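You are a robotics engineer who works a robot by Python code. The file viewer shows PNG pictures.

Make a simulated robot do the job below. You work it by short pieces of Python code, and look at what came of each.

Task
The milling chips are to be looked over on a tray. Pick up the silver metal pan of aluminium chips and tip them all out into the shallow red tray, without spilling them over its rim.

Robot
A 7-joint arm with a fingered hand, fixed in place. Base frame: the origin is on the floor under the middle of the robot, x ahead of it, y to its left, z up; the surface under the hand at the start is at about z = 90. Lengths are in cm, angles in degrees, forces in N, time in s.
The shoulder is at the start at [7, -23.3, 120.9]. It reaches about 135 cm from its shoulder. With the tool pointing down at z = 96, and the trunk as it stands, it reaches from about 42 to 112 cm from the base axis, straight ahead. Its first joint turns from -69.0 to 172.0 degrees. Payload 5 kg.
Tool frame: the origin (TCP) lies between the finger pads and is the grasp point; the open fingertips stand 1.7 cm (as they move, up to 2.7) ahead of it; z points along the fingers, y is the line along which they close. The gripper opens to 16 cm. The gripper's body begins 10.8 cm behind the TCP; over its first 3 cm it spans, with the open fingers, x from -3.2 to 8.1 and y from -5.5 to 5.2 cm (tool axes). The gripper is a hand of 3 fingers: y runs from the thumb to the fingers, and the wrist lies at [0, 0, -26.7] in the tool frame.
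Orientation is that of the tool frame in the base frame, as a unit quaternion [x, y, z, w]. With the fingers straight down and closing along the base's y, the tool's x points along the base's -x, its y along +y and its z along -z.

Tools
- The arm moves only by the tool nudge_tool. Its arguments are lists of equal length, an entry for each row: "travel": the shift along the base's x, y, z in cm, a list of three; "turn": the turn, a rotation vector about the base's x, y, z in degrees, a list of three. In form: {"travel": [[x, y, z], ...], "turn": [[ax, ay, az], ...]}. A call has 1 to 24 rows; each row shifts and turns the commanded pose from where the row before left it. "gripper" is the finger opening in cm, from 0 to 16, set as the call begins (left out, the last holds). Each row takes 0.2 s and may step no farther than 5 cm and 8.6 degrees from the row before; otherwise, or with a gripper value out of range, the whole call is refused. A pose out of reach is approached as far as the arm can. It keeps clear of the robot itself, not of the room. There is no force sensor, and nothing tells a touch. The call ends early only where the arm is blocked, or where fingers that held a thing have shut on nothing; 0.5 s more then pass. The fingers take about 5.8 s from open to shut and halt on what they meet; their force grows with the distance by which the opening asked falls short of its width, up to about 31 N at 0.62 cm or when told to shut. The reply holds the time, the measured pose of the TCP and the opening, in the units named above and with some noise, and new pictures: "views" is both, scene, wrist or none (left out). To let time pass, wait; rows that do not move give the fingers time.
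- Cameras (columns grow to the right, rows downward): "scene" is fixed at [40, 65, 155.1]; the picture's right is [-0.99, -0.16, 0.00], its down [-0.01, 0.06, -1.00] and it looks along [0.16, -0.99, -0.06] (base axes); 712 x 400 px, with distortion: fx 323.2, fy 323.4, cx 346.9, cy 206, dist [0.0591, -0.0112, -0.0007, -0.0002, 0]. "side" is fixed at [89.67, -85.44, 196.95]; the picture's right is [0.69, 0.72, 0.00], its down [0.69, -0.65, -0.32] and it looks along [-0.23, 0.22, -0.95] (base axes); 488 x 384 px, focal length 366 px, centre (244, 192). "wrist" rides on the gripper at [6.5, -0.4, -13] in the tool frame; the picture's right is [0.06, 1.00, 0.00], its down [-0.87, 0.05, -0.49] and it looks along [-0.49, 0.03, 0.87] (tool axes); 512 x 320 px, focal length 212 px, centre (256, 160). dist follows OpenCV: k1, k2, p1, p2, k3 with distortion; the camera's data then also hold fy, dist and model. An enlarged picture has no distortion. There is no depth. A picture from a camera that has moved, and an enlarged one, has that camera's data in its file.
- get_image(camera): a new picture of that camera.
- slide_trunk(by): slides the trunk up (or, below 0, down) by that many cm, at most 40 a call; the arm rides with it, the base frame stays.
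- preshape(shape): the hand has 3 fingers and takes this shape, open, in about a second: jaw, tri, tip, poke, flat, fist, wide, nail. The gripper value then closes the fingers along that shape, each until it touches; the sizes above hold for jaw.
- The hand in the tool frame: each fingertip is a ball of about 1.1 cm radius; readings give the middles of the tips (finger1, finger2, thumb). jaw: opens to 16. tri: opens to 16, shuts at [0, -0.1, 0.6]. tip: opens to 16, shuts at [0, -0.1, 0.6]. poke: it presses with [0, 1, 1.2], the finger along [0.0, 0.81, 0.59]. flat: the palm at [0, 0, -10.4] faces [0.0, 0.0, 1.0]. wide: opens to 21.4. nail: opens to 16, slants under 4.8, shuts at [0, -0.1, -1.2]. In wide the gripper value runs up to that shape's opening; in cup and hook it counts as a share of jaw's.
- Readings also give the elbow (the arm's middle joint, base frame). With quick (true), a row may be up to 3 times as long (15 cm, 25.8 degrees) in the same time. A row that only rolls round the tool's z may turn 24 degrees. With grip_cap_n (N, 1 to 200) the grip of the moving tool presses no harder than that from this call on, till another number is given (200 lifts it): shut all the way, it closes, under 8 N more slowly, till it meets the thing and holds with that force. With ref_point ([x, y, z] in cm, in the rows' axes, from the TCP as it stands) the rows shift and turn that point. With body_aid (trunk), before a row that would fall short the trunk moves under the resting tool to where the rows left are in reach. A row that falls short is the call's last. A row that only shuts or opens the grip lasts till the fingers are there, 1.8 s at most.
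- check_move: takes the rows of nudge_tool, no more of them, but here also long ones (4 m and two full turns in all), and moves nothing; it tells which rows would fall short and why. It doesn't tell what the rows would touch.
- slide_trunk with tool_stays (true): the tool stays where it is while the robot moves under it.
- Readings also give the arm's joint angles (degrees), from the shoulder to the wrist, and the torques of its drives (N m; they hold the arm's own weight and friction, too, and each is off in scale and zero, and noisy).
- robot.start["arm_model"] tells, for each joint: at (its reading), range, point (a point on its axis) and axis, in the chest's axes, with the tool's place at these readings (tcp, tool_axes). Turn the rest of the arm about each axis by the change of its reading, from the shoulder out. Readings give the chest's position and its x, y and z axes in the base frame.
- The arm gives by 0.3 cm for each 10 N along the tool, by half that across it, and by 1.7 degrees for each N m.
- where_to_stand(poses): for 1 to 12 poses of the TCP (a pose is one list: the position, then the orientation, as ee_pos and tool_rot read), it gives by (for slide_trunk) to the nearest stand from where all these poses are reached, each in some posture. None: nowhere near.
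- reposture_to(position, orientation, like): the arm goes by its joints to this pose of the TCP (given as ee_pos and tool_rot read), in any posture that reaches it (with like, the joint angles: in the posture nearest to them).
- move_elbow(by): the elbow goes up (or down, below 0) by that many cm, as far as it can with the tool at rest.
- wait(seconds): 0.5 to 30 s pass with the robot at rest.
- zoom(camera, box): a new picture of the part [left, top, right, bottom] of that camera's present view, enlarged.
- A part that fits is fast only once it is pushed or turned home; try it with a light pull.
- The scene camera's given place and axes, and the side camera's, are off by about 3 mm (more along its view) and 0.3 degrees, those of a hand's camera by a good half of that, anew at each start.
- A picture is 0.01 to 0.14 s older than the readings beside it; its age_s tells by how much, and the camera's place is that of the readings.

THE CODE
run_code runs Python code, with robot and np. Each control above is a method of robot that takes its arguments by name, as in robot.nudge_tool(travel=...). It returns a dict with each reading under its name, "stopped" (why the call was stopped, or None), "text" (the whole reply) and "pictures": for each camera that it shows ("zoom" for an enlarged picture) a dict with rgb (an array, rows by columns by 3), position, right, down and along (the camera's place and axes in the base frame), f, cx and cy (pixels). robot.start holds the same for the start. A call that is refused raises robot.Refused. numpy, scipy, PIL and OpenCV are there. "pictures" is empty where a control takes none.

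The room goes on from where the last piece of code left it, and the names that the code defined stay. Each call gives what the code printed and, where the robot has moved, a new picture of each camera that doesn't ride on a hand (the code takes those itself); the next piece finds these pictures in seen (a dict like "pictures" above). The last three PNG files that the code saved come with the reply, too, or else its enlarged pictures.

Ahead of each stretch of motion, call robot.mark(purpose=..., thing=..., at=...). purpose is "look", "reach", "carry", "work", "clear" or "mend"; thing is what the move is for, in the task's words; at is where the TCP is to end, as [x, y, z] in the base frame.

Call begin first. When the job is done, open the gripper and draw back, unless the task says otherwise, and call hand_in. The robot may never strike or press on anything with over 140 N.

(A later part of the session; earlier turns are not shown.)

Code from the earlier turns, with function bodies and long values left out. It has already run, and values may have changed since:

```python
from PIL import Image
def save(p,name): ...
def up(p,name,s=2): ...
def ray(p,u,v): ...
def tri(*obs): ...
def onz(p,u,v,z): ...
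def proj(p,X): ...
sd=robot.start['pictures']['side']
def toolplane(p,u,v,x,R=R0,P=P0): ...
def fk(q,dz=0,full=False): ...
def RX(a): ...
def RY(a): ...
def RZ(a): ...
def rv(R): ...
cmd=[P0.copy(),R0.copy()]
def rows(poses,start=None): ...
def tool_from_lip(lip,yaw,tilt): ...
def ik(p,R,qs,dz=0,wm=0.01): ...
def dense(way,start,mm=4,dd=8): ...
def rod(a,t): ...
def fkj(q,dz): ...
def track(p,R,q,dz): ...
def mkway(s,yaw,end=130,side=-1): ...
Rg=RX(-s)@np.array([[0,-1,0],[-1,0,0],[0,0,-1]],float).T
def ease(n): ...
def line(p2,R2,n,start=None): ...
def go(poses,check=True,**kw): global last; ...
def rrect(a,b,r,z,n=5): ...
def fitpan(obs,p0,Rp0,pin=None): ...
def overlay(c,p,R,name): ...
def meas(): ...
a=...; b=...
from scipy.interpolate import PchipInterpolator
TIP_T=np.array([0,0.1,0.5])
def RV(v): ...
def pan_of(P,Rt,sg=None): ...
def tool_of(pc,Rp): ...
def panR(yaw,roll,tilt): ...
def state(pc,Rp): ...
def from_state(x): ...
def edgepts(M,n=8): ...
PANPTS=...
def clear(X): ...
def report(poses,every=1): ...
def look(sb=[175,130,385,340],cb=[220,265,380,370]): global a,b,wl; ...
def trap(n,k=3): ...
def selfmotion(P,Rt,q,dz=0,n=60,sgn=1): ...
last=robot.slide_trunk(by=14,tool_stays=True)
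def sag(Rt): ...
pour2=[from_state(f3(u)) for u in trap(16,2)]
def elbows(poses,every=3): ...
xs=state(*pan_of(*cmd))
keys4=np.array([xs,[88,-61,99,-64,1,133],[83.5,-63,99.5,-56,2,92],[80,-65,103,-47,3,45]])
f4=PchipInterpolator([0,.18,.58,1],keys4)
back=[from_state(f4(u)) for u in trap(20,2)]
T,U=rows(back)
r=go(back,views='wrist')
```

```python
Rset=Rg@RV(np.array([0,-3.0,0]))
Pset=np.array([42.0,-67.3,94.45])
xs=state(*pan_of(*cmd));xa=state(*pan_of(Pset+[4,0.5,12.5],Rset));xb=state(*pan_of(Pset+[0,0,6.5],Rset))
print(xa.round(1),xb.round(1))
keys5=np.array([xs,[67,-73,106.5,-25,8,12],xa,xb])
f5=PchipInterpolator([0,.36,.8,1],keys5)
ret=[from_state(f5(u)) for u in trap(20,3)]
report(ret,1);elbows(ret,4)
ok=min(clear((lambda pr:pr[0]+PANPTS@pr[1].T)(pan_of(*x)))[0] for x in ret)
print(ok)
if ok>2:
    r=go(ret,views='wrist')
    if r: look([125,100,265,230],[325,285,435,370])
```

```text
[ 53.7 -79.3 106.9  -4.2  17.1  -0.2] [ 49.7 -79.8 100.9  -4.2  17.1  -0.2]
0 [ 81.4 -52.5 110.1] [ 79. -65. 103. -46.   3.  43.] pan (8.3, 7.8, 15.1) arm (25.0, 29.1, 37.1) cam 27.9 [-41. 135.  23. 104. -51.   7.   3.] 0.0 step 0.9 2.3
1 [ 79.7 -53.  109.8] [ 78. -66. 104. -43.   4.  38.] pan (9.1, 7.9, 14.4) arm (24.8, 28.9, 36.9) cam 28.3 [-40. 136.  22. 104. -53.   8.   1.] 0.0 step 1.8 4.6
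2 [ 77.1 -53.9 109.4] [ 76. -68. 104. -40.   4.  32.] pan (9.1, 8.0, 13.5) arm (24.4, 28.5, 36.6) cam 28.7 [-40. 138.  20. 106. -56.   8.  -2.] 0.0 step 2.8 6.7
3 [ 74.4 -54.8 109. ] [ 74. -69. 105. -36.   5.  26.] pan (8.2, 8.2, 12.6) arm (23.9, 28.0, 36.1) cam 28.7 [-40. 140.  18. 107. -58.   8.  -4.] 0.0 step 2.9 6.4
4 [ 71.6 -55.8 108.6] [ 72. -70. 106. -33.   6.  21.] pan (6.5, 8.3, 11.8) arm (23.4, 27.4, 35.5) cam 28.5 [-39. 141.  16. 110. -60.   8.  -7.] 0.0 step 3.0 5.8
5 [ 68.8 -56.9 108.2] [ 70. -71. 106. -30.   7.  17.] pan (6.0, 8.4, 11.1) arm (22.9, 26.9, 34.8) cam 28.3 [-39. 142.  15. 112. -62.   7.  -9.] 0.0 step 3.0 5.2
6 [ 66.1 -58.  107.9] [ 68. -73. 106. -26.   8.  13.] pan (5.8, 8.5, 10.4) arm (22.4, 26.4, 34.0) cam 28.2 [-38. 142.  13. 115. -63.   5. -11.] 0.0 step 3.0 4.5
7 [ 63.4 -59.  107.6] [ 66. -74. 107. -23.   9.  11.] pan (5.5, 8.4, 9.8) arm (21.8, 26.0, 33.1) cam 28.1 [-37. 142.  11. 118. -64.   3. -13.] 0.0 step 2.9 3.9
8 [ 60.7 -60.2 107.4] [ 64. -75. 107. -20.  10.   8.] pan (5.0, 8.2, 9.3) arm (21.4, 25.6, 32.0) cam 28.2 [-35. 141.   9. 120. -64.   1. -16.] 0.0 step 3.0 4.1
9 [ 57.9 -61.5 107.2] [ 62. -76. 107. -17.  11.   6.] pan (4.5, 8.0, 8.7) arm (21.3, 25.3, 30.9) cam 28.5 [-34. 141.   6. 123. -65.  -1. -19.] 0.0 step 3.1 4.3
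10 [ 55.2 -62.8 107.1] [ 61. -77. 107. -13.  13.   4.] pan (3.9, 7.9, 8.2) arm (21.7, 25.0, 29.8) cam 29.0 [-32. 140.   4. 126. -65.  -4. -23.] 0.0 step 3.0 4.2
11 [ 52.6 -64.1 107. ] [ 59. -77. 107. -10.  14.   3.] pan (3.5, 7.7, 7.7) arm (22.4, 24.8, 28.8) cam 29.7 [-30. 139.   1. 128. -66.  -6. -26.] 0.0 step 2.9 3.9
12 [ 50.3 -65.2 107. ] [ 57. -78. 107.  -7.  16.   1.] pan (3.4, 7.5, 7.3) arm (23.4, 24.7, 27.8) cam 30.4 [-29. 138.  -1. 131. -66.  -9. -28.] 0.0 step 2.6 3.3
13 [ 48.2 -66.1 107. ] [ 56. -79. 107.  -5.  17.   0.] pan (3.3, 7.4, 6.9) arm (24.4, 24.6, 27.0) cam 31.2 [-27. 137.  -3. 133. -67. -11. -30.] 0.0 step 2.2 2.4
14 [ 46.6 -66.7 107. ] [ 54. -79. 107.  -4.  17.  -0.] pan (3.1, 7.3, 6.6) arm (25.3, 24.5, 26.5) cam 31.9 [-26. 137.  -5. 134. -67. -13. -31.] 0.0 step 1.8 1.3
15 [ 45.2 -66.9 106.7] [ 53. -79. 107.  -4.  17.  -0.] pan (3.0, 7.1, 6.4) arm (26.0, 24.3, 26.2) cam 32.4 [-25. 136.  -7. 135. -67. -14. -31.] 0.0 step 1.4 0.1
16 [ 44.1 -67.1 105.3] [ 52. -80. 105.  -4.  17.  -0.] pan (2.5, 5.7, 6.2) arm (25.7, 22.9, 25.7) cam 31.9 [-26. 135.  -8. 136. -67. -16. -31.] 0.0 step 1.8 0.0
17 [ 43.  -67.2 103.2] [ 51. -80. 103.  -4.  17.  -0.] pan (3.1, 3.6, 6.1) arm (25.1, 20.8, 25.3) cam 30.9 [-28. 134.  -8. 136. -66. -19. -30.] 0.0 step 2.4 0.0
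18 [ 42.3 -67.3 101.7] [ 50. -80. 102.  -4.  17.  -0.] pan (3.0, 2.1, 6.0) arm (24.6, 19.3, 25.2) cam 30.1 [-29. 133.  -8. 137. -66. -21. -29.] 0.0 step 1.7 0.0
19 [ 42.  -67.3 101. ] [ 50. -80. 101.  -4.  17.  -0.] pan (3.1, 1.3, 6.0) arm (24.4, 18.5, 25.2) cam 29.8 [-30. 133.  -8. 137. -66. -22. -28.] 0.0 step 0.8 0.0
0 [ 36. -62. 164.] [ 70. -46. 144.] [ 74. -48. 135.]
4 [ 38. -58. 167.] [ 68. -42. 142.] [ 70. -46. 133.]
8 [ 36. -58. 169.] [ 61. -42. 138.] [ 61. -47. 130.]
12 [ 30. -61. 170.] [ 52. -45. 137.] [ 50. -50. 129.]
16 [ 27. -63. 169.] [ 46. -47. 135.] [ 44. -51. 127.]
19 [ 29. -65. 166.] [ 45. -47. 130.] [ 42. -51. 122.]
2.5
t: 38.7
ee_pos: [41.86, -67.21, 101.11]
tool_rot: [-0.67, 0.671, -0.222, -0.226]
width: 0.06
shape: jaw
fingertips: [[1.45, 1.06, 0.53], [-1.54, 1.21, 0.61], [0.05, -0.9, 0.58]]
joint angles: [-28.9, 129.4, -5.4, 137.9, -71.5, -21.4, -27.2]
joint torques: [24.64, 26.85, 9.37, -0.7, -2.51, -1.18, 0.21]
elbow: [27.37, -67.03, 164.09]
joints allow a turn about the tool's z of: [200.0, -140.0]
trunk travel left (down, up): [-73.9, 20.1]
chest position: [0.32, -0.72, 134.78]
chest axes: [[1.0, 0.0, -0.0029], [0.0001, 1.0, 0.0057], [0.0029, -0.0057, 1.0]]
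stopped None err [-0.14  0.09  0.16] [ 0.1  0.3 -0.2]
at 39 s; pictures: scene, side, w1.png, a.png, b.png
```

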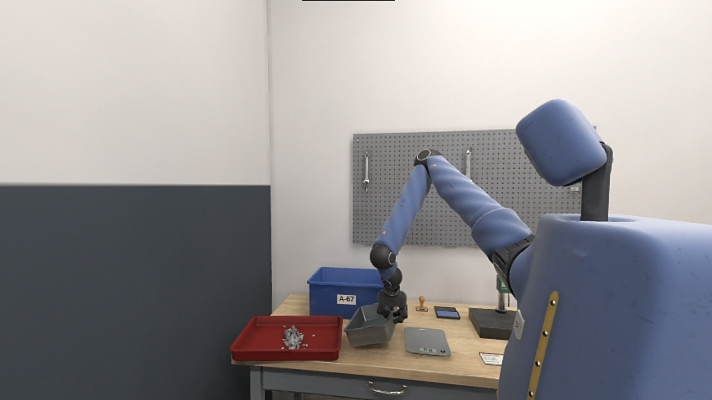

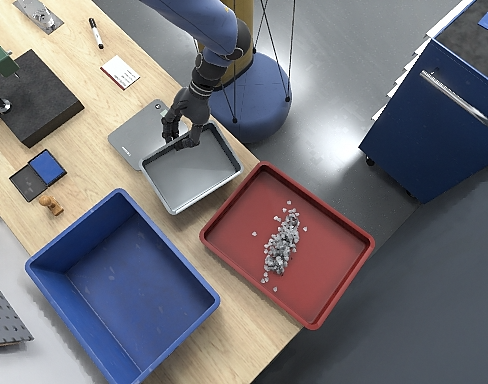

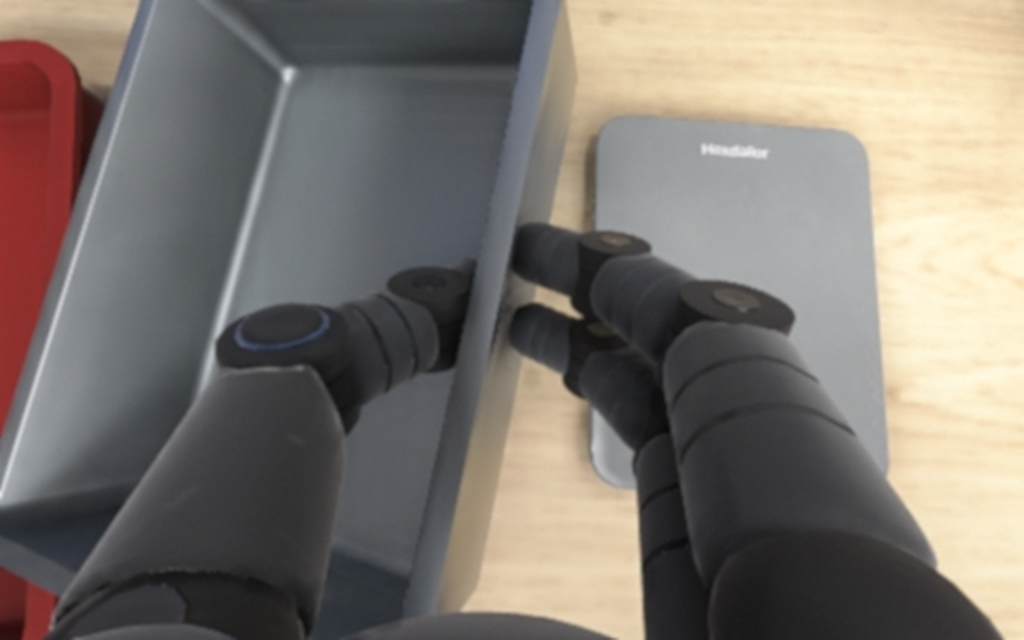

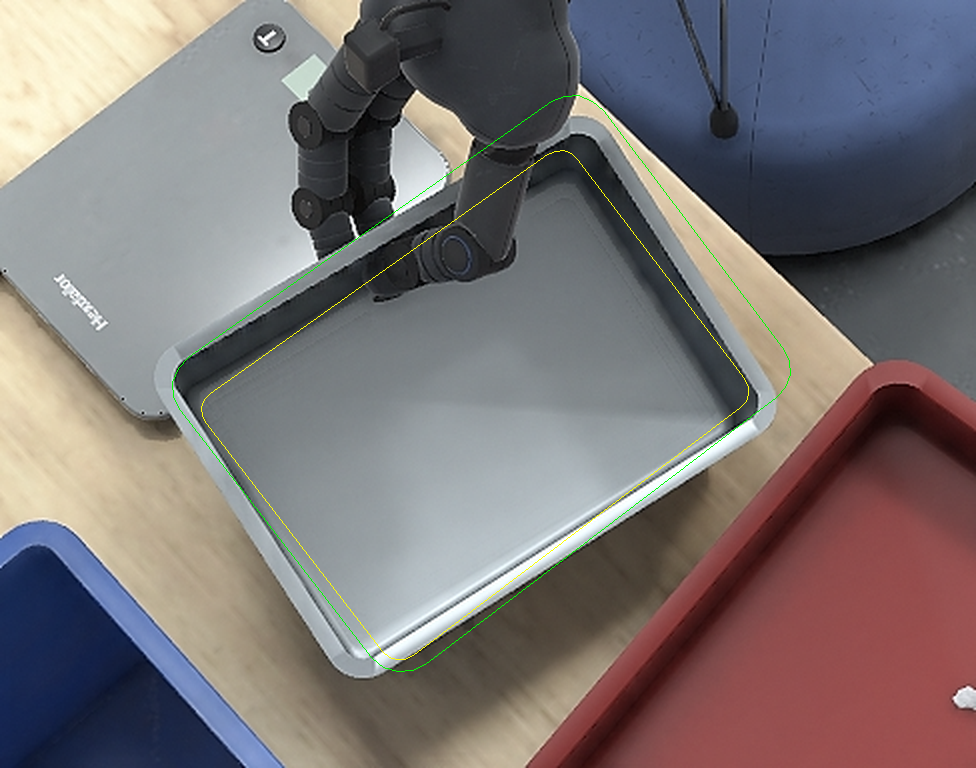

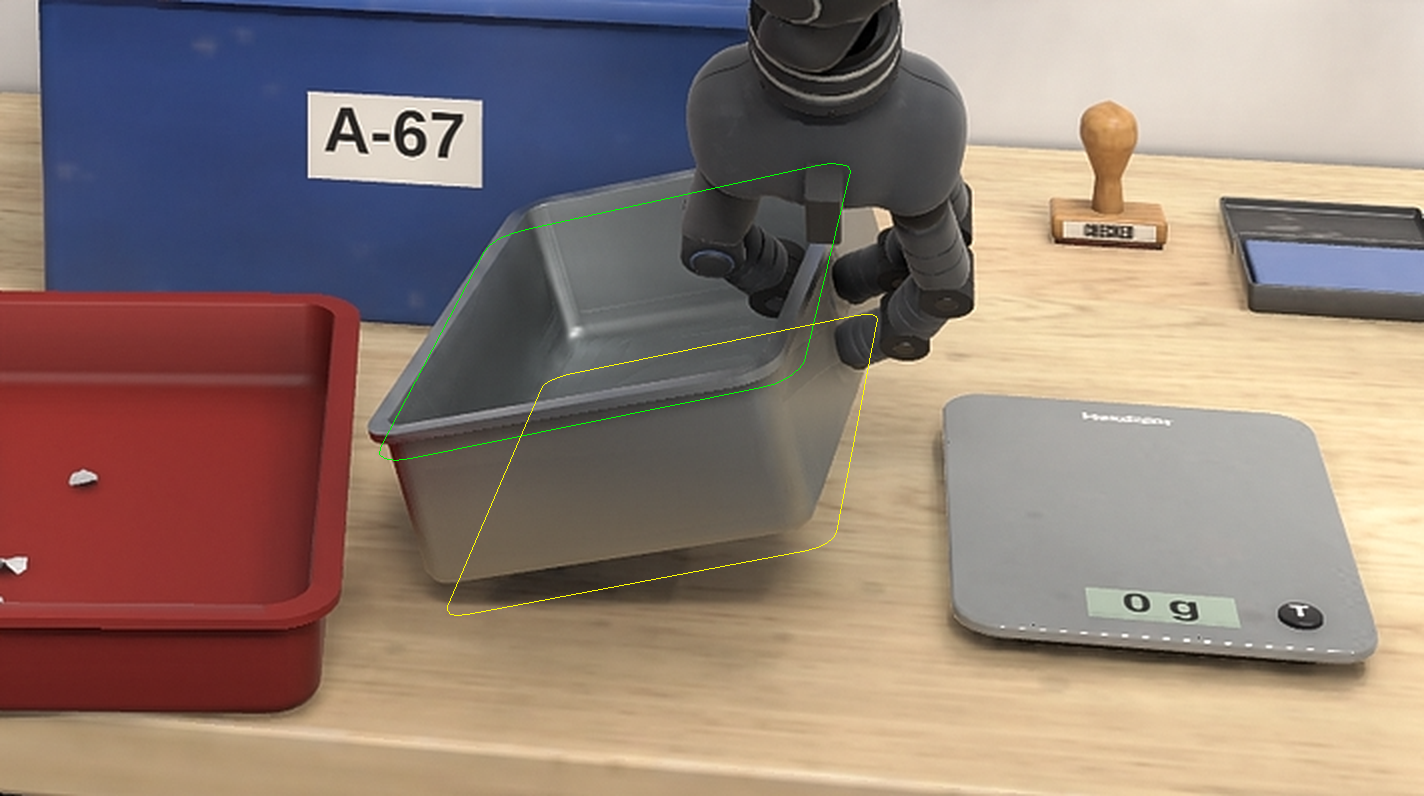

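```python
Pn,Rn=meas()
pp,Rp=fitpan([(a,'--',143,366),(a,'-+',594,104),(a,'++',786,422),(a,'+-',346,692),(b,'++',360,441),(b,'-+',778,371),(b,'+-',519,203),(b,(8,11.5,-7),432,583),(b,(-8,11.5,-7),808,529)],*pan_of(*cmd))
print(pp.round(1),state(pp,Rp).round(1),'sag',rv(Rn.T@Rp@Rg).round(1),'tips',(Rp.T@(Pn+Rn@TIP_T-pp)).round(2),clear(pp+PANPTS@Rp.T))
```

```text
res 0.42
[ 50.6 -68.6 101.4] [ 48.7 -80.9 101.9  -9.4  16.9  -2.4] sag [-18.7   4.   -3.6] tips [-8.32 -0.28 -3.28] (2.6, 1.5, 4.3)
at 39 s; pictures: none, as the robot has not moved
```

```python
Rset2=RZ(2)@RX(1.5)@Rset
Pset=np.array([42.1,-66.9,94.15])
r=go(line(Pset,Rset2,9),views='wrist')
up(last['pictures']['wrist'],'w1.png')
a=robot.zoom(camera='side',box=[125,100,265,230])['pictures']['zoom'];up(a,'a.png')
b=robot.zoom(camera='scene',box=[325,285,435,370])['pictures']['zoom'];up(b,'b.png')
```

```text
t: 40.7
ee_pos: [41.71, -66.79, 94.29]
tool_rot: [0.684, -0.663, 0.219, 0.211]
width: 0.1
shape: jaw
fingertips: [[1.54, 1.2, 0.53], [-1.56, 1.15, 0.6], [-0.05, -0.73, 0.39]]
joint angles: [-38.5, 126.3, -2.9, 135.6, -68.6, -28.3, -27.7]
joint torques: [25.28, 23.65, 8.42, 1.16, -1.83, -1.05, 0.04]
elbow: [30.47, -68.66, 158.42]
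joints allow a turn about the tool's z of: [200.0, -140.0]
trunk travel left (down, up): [-73.9, 20.1]
chest position: [0.32, -0.69, 134.78]
chest axes: [[1.0, -0.0001, -0.0029], [0.0001, 1.0, 0.0055], [0.0029, -0.0055, 1.0]]
stopped None err [-0.39  0.11  0.14] [ 0.1 -0.1 -0.2]
at 41 s; pictures: scene, side, w1.png, a.png, b.png
```

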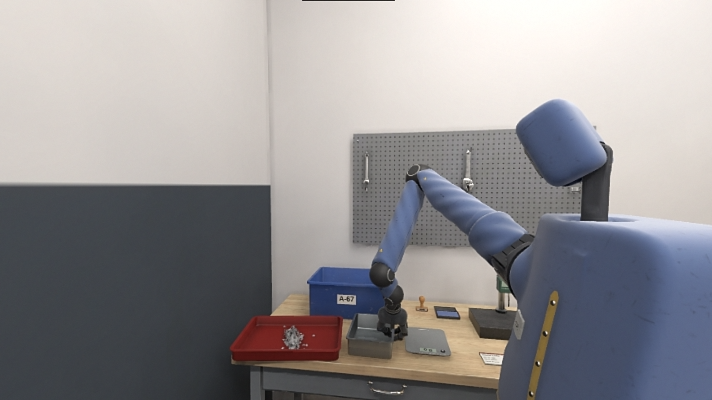

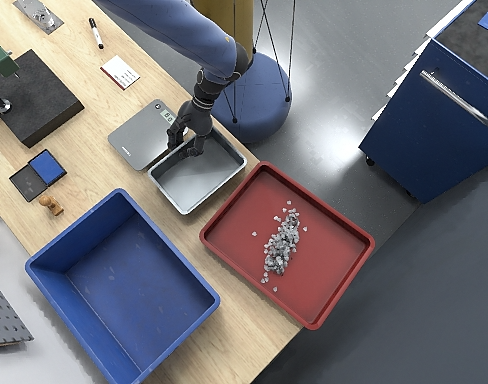

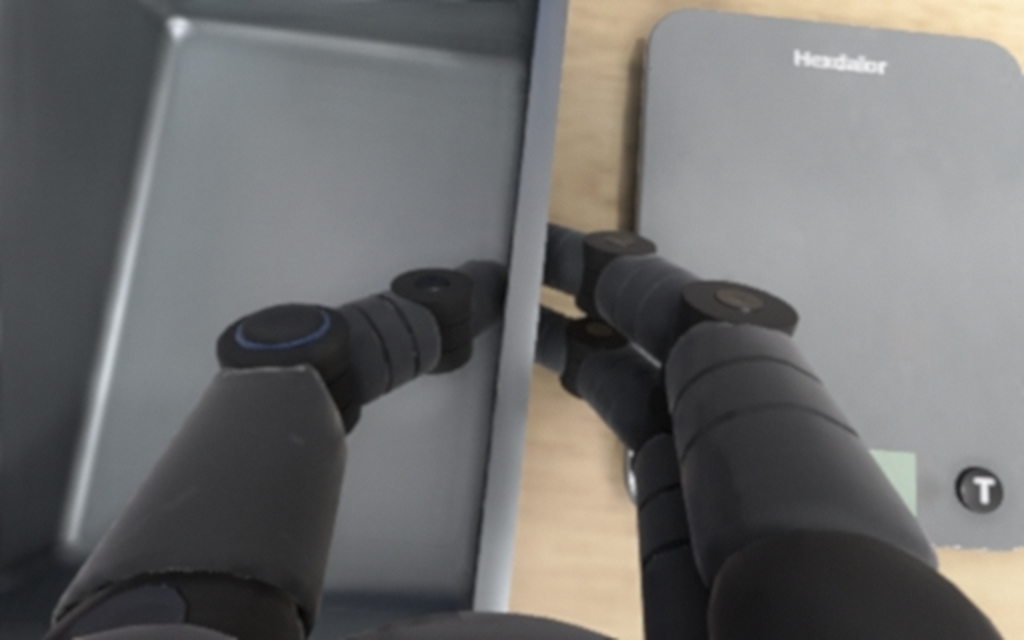

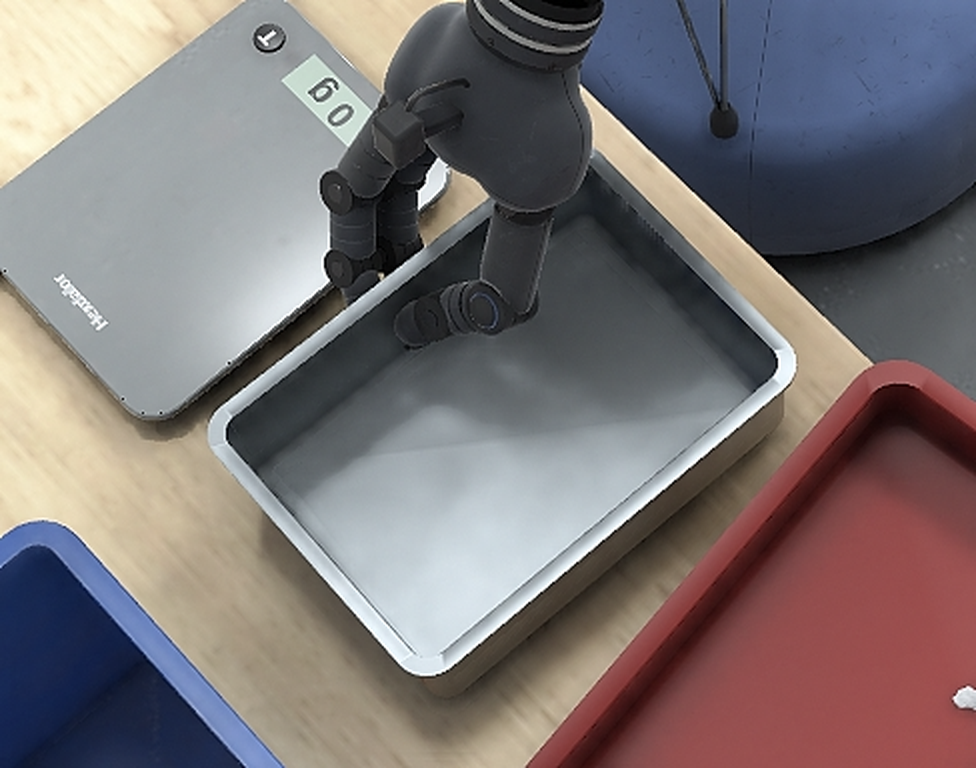

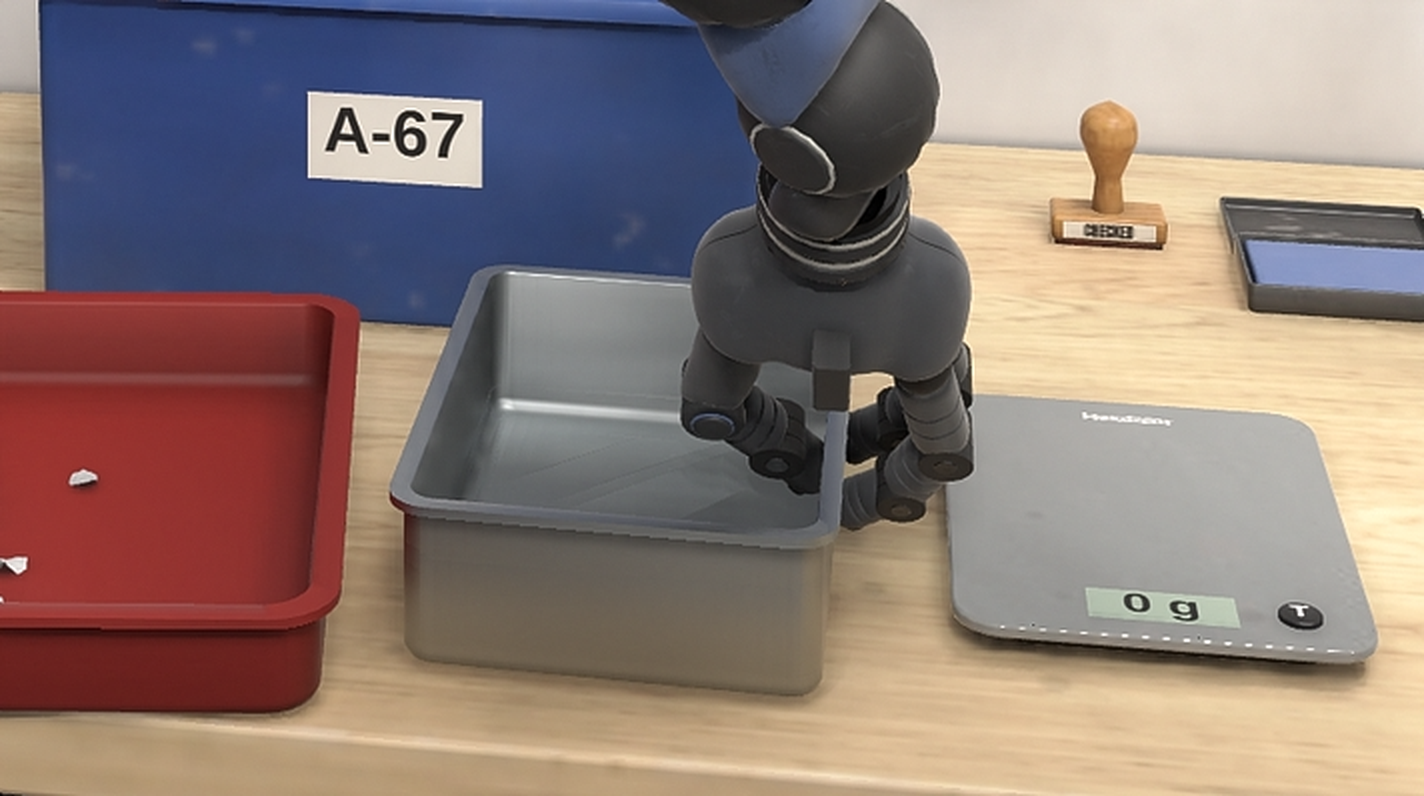

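```python
Pend=Pset+[0,1,19]
robot.mark(purpose='clear',thing='silver metal pan',at=Pend.round(1).tolist())
r=go([(Pset,Rset2)],gripper=4.2)
if r and r['width']>3.8:
    r=go(line(Pend,RX(8)@Rset2,10),gripper=10,views='wrist')
    if r:
        a=robot.zoom(camera='side',box=[120,100,400,350])['pictures']['zoom'];up(a,'a.png')
        b=robot.zoom(camera='scene',box=[215,265,435,395])['pictures']['zoom'];up(b,'b.png')
        c=robot.get_image(camera='side')['pictures']['side']
        Image.fromarray(np.hstack([sd['rgb'],c['rgb']])).resize((1952,768),Image.LANCZOS).save('cmp.png')
```

```text
t: 42.1
ee_pos: [41.79, -66.77, 94.31]
tool_rot: [0.685, -0.663, 0.218, 0.209]
width: 4.39
shape: jaw
fingertips: [[1.54, 3.18, 0.58], [-1.5, 3.11, 0.6], [-0.04, -3.31, 0.35]]
joint angles: [-38.1, 125.9, -3.2, 135.5, -68.4, -28.4, -28.4]
joint torques: [24.77, 23.42, 8.2, 1.29, -1.82, -0.87, 0.1]
elbow: [30.34, -69.22, 158.05]
joints allow a turn about the tool's z of: [200.0, -140.0]
trunk travel left (down, up): [-73.9, 20.1]
chest position: [0.31, -0.69, 134.78]
chest axes: [[1.0, 0.0, -0.0028], [0.0, 1.0, 0.0055], [0.0028, -0.0055, 1.0]]
stopped None err [-0.31  0.13  0.16] [ 0.3 -0.1 -0.1]
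t: 44.5
ee_pos: [41.99, -65.77, 113.58]
tool_rot: [0.699, -0.675, 0.172, 0.164]
width: 9.7
shape: jaw
fingertips: [[1.54, 6.01, 0.62], [-1.49, 5.99, 0.57], [-0.06, -6.25, 0.5]]
joint angles: [-1.4, 131.1, -12.8, 138.5, -69.8, -2.4, -44.2]
joint torques: [13.21, 30.57, 10.92, -5.2, -1.42, -1.0, 0.12]
elbow: [11.51, -66.22, 170.94]
joints allow a turn about the tool's z of: [210.0, -120.0]
trunk travel left (down, up): [-73.9, 20.1]
chest position: [0.2, -0.7, 134.83]
chest axes: [[1.0, -0.0001, -0.0019], [0.0001, 1.0, 0.0053], [0.0019, -0.0053, 1.0]]
stopped None err [-0.11  0.13  0.43] [0.  0.1 0.1]
at 45 s; pictures: scene, side, a.png, b.png, cmp.png
```

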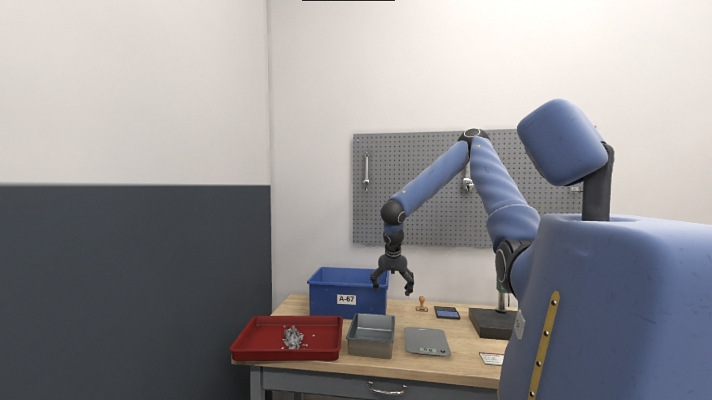

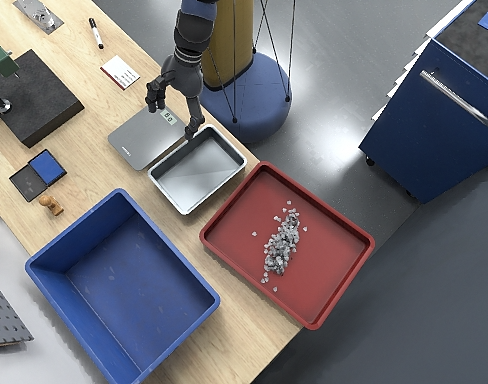

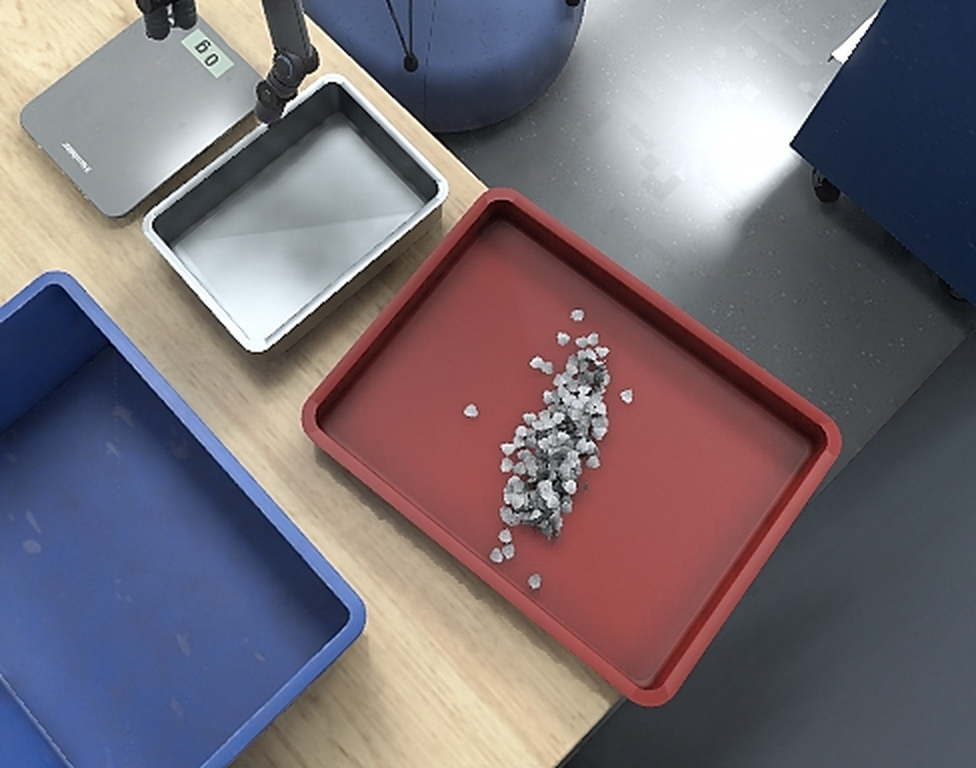

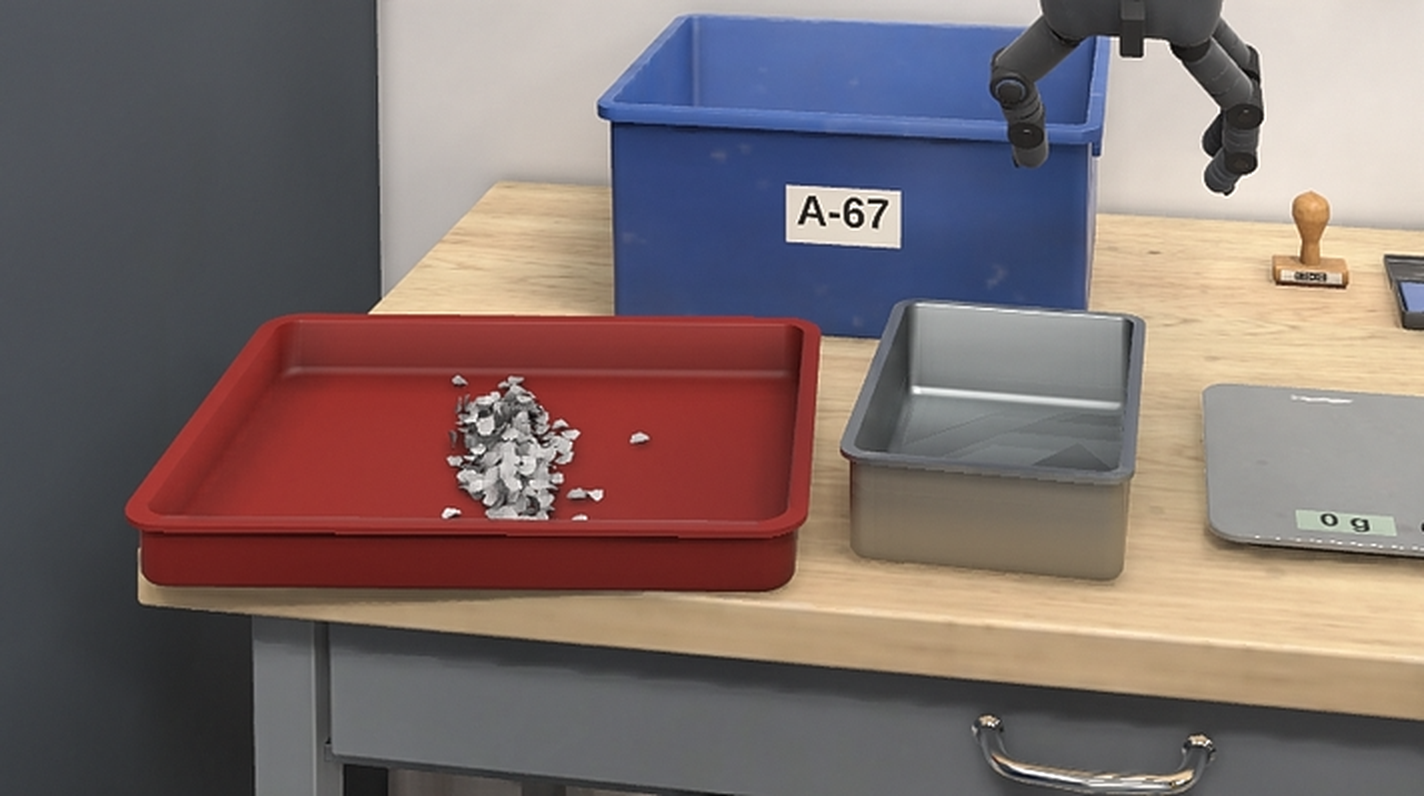

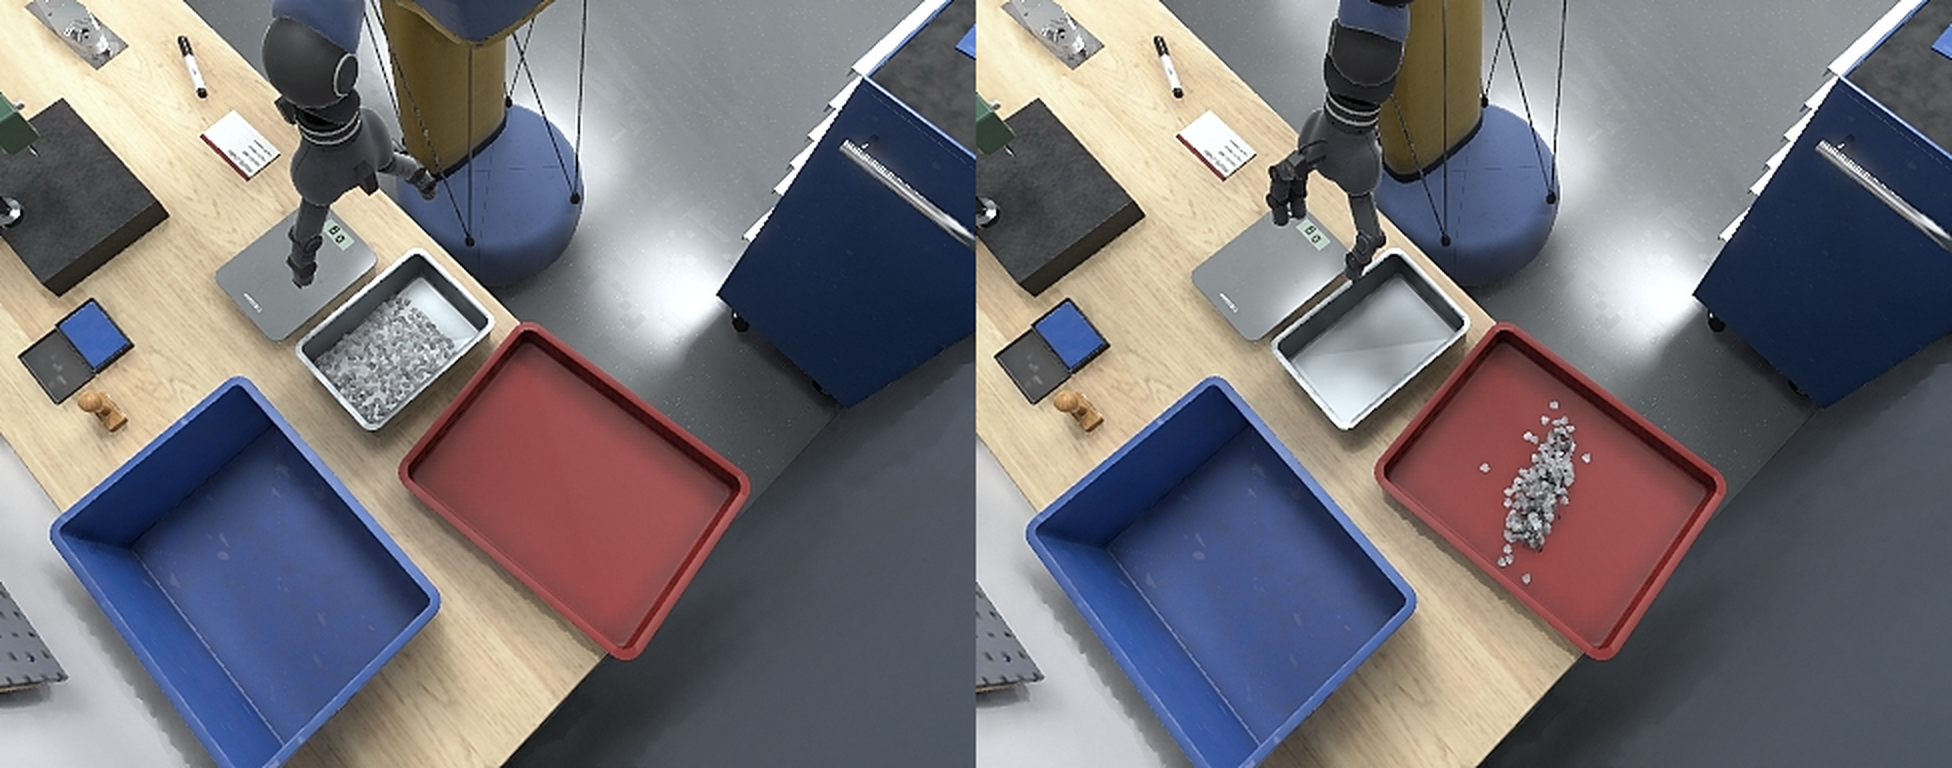

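Request:
hand_in()

```text
Handed in.
```

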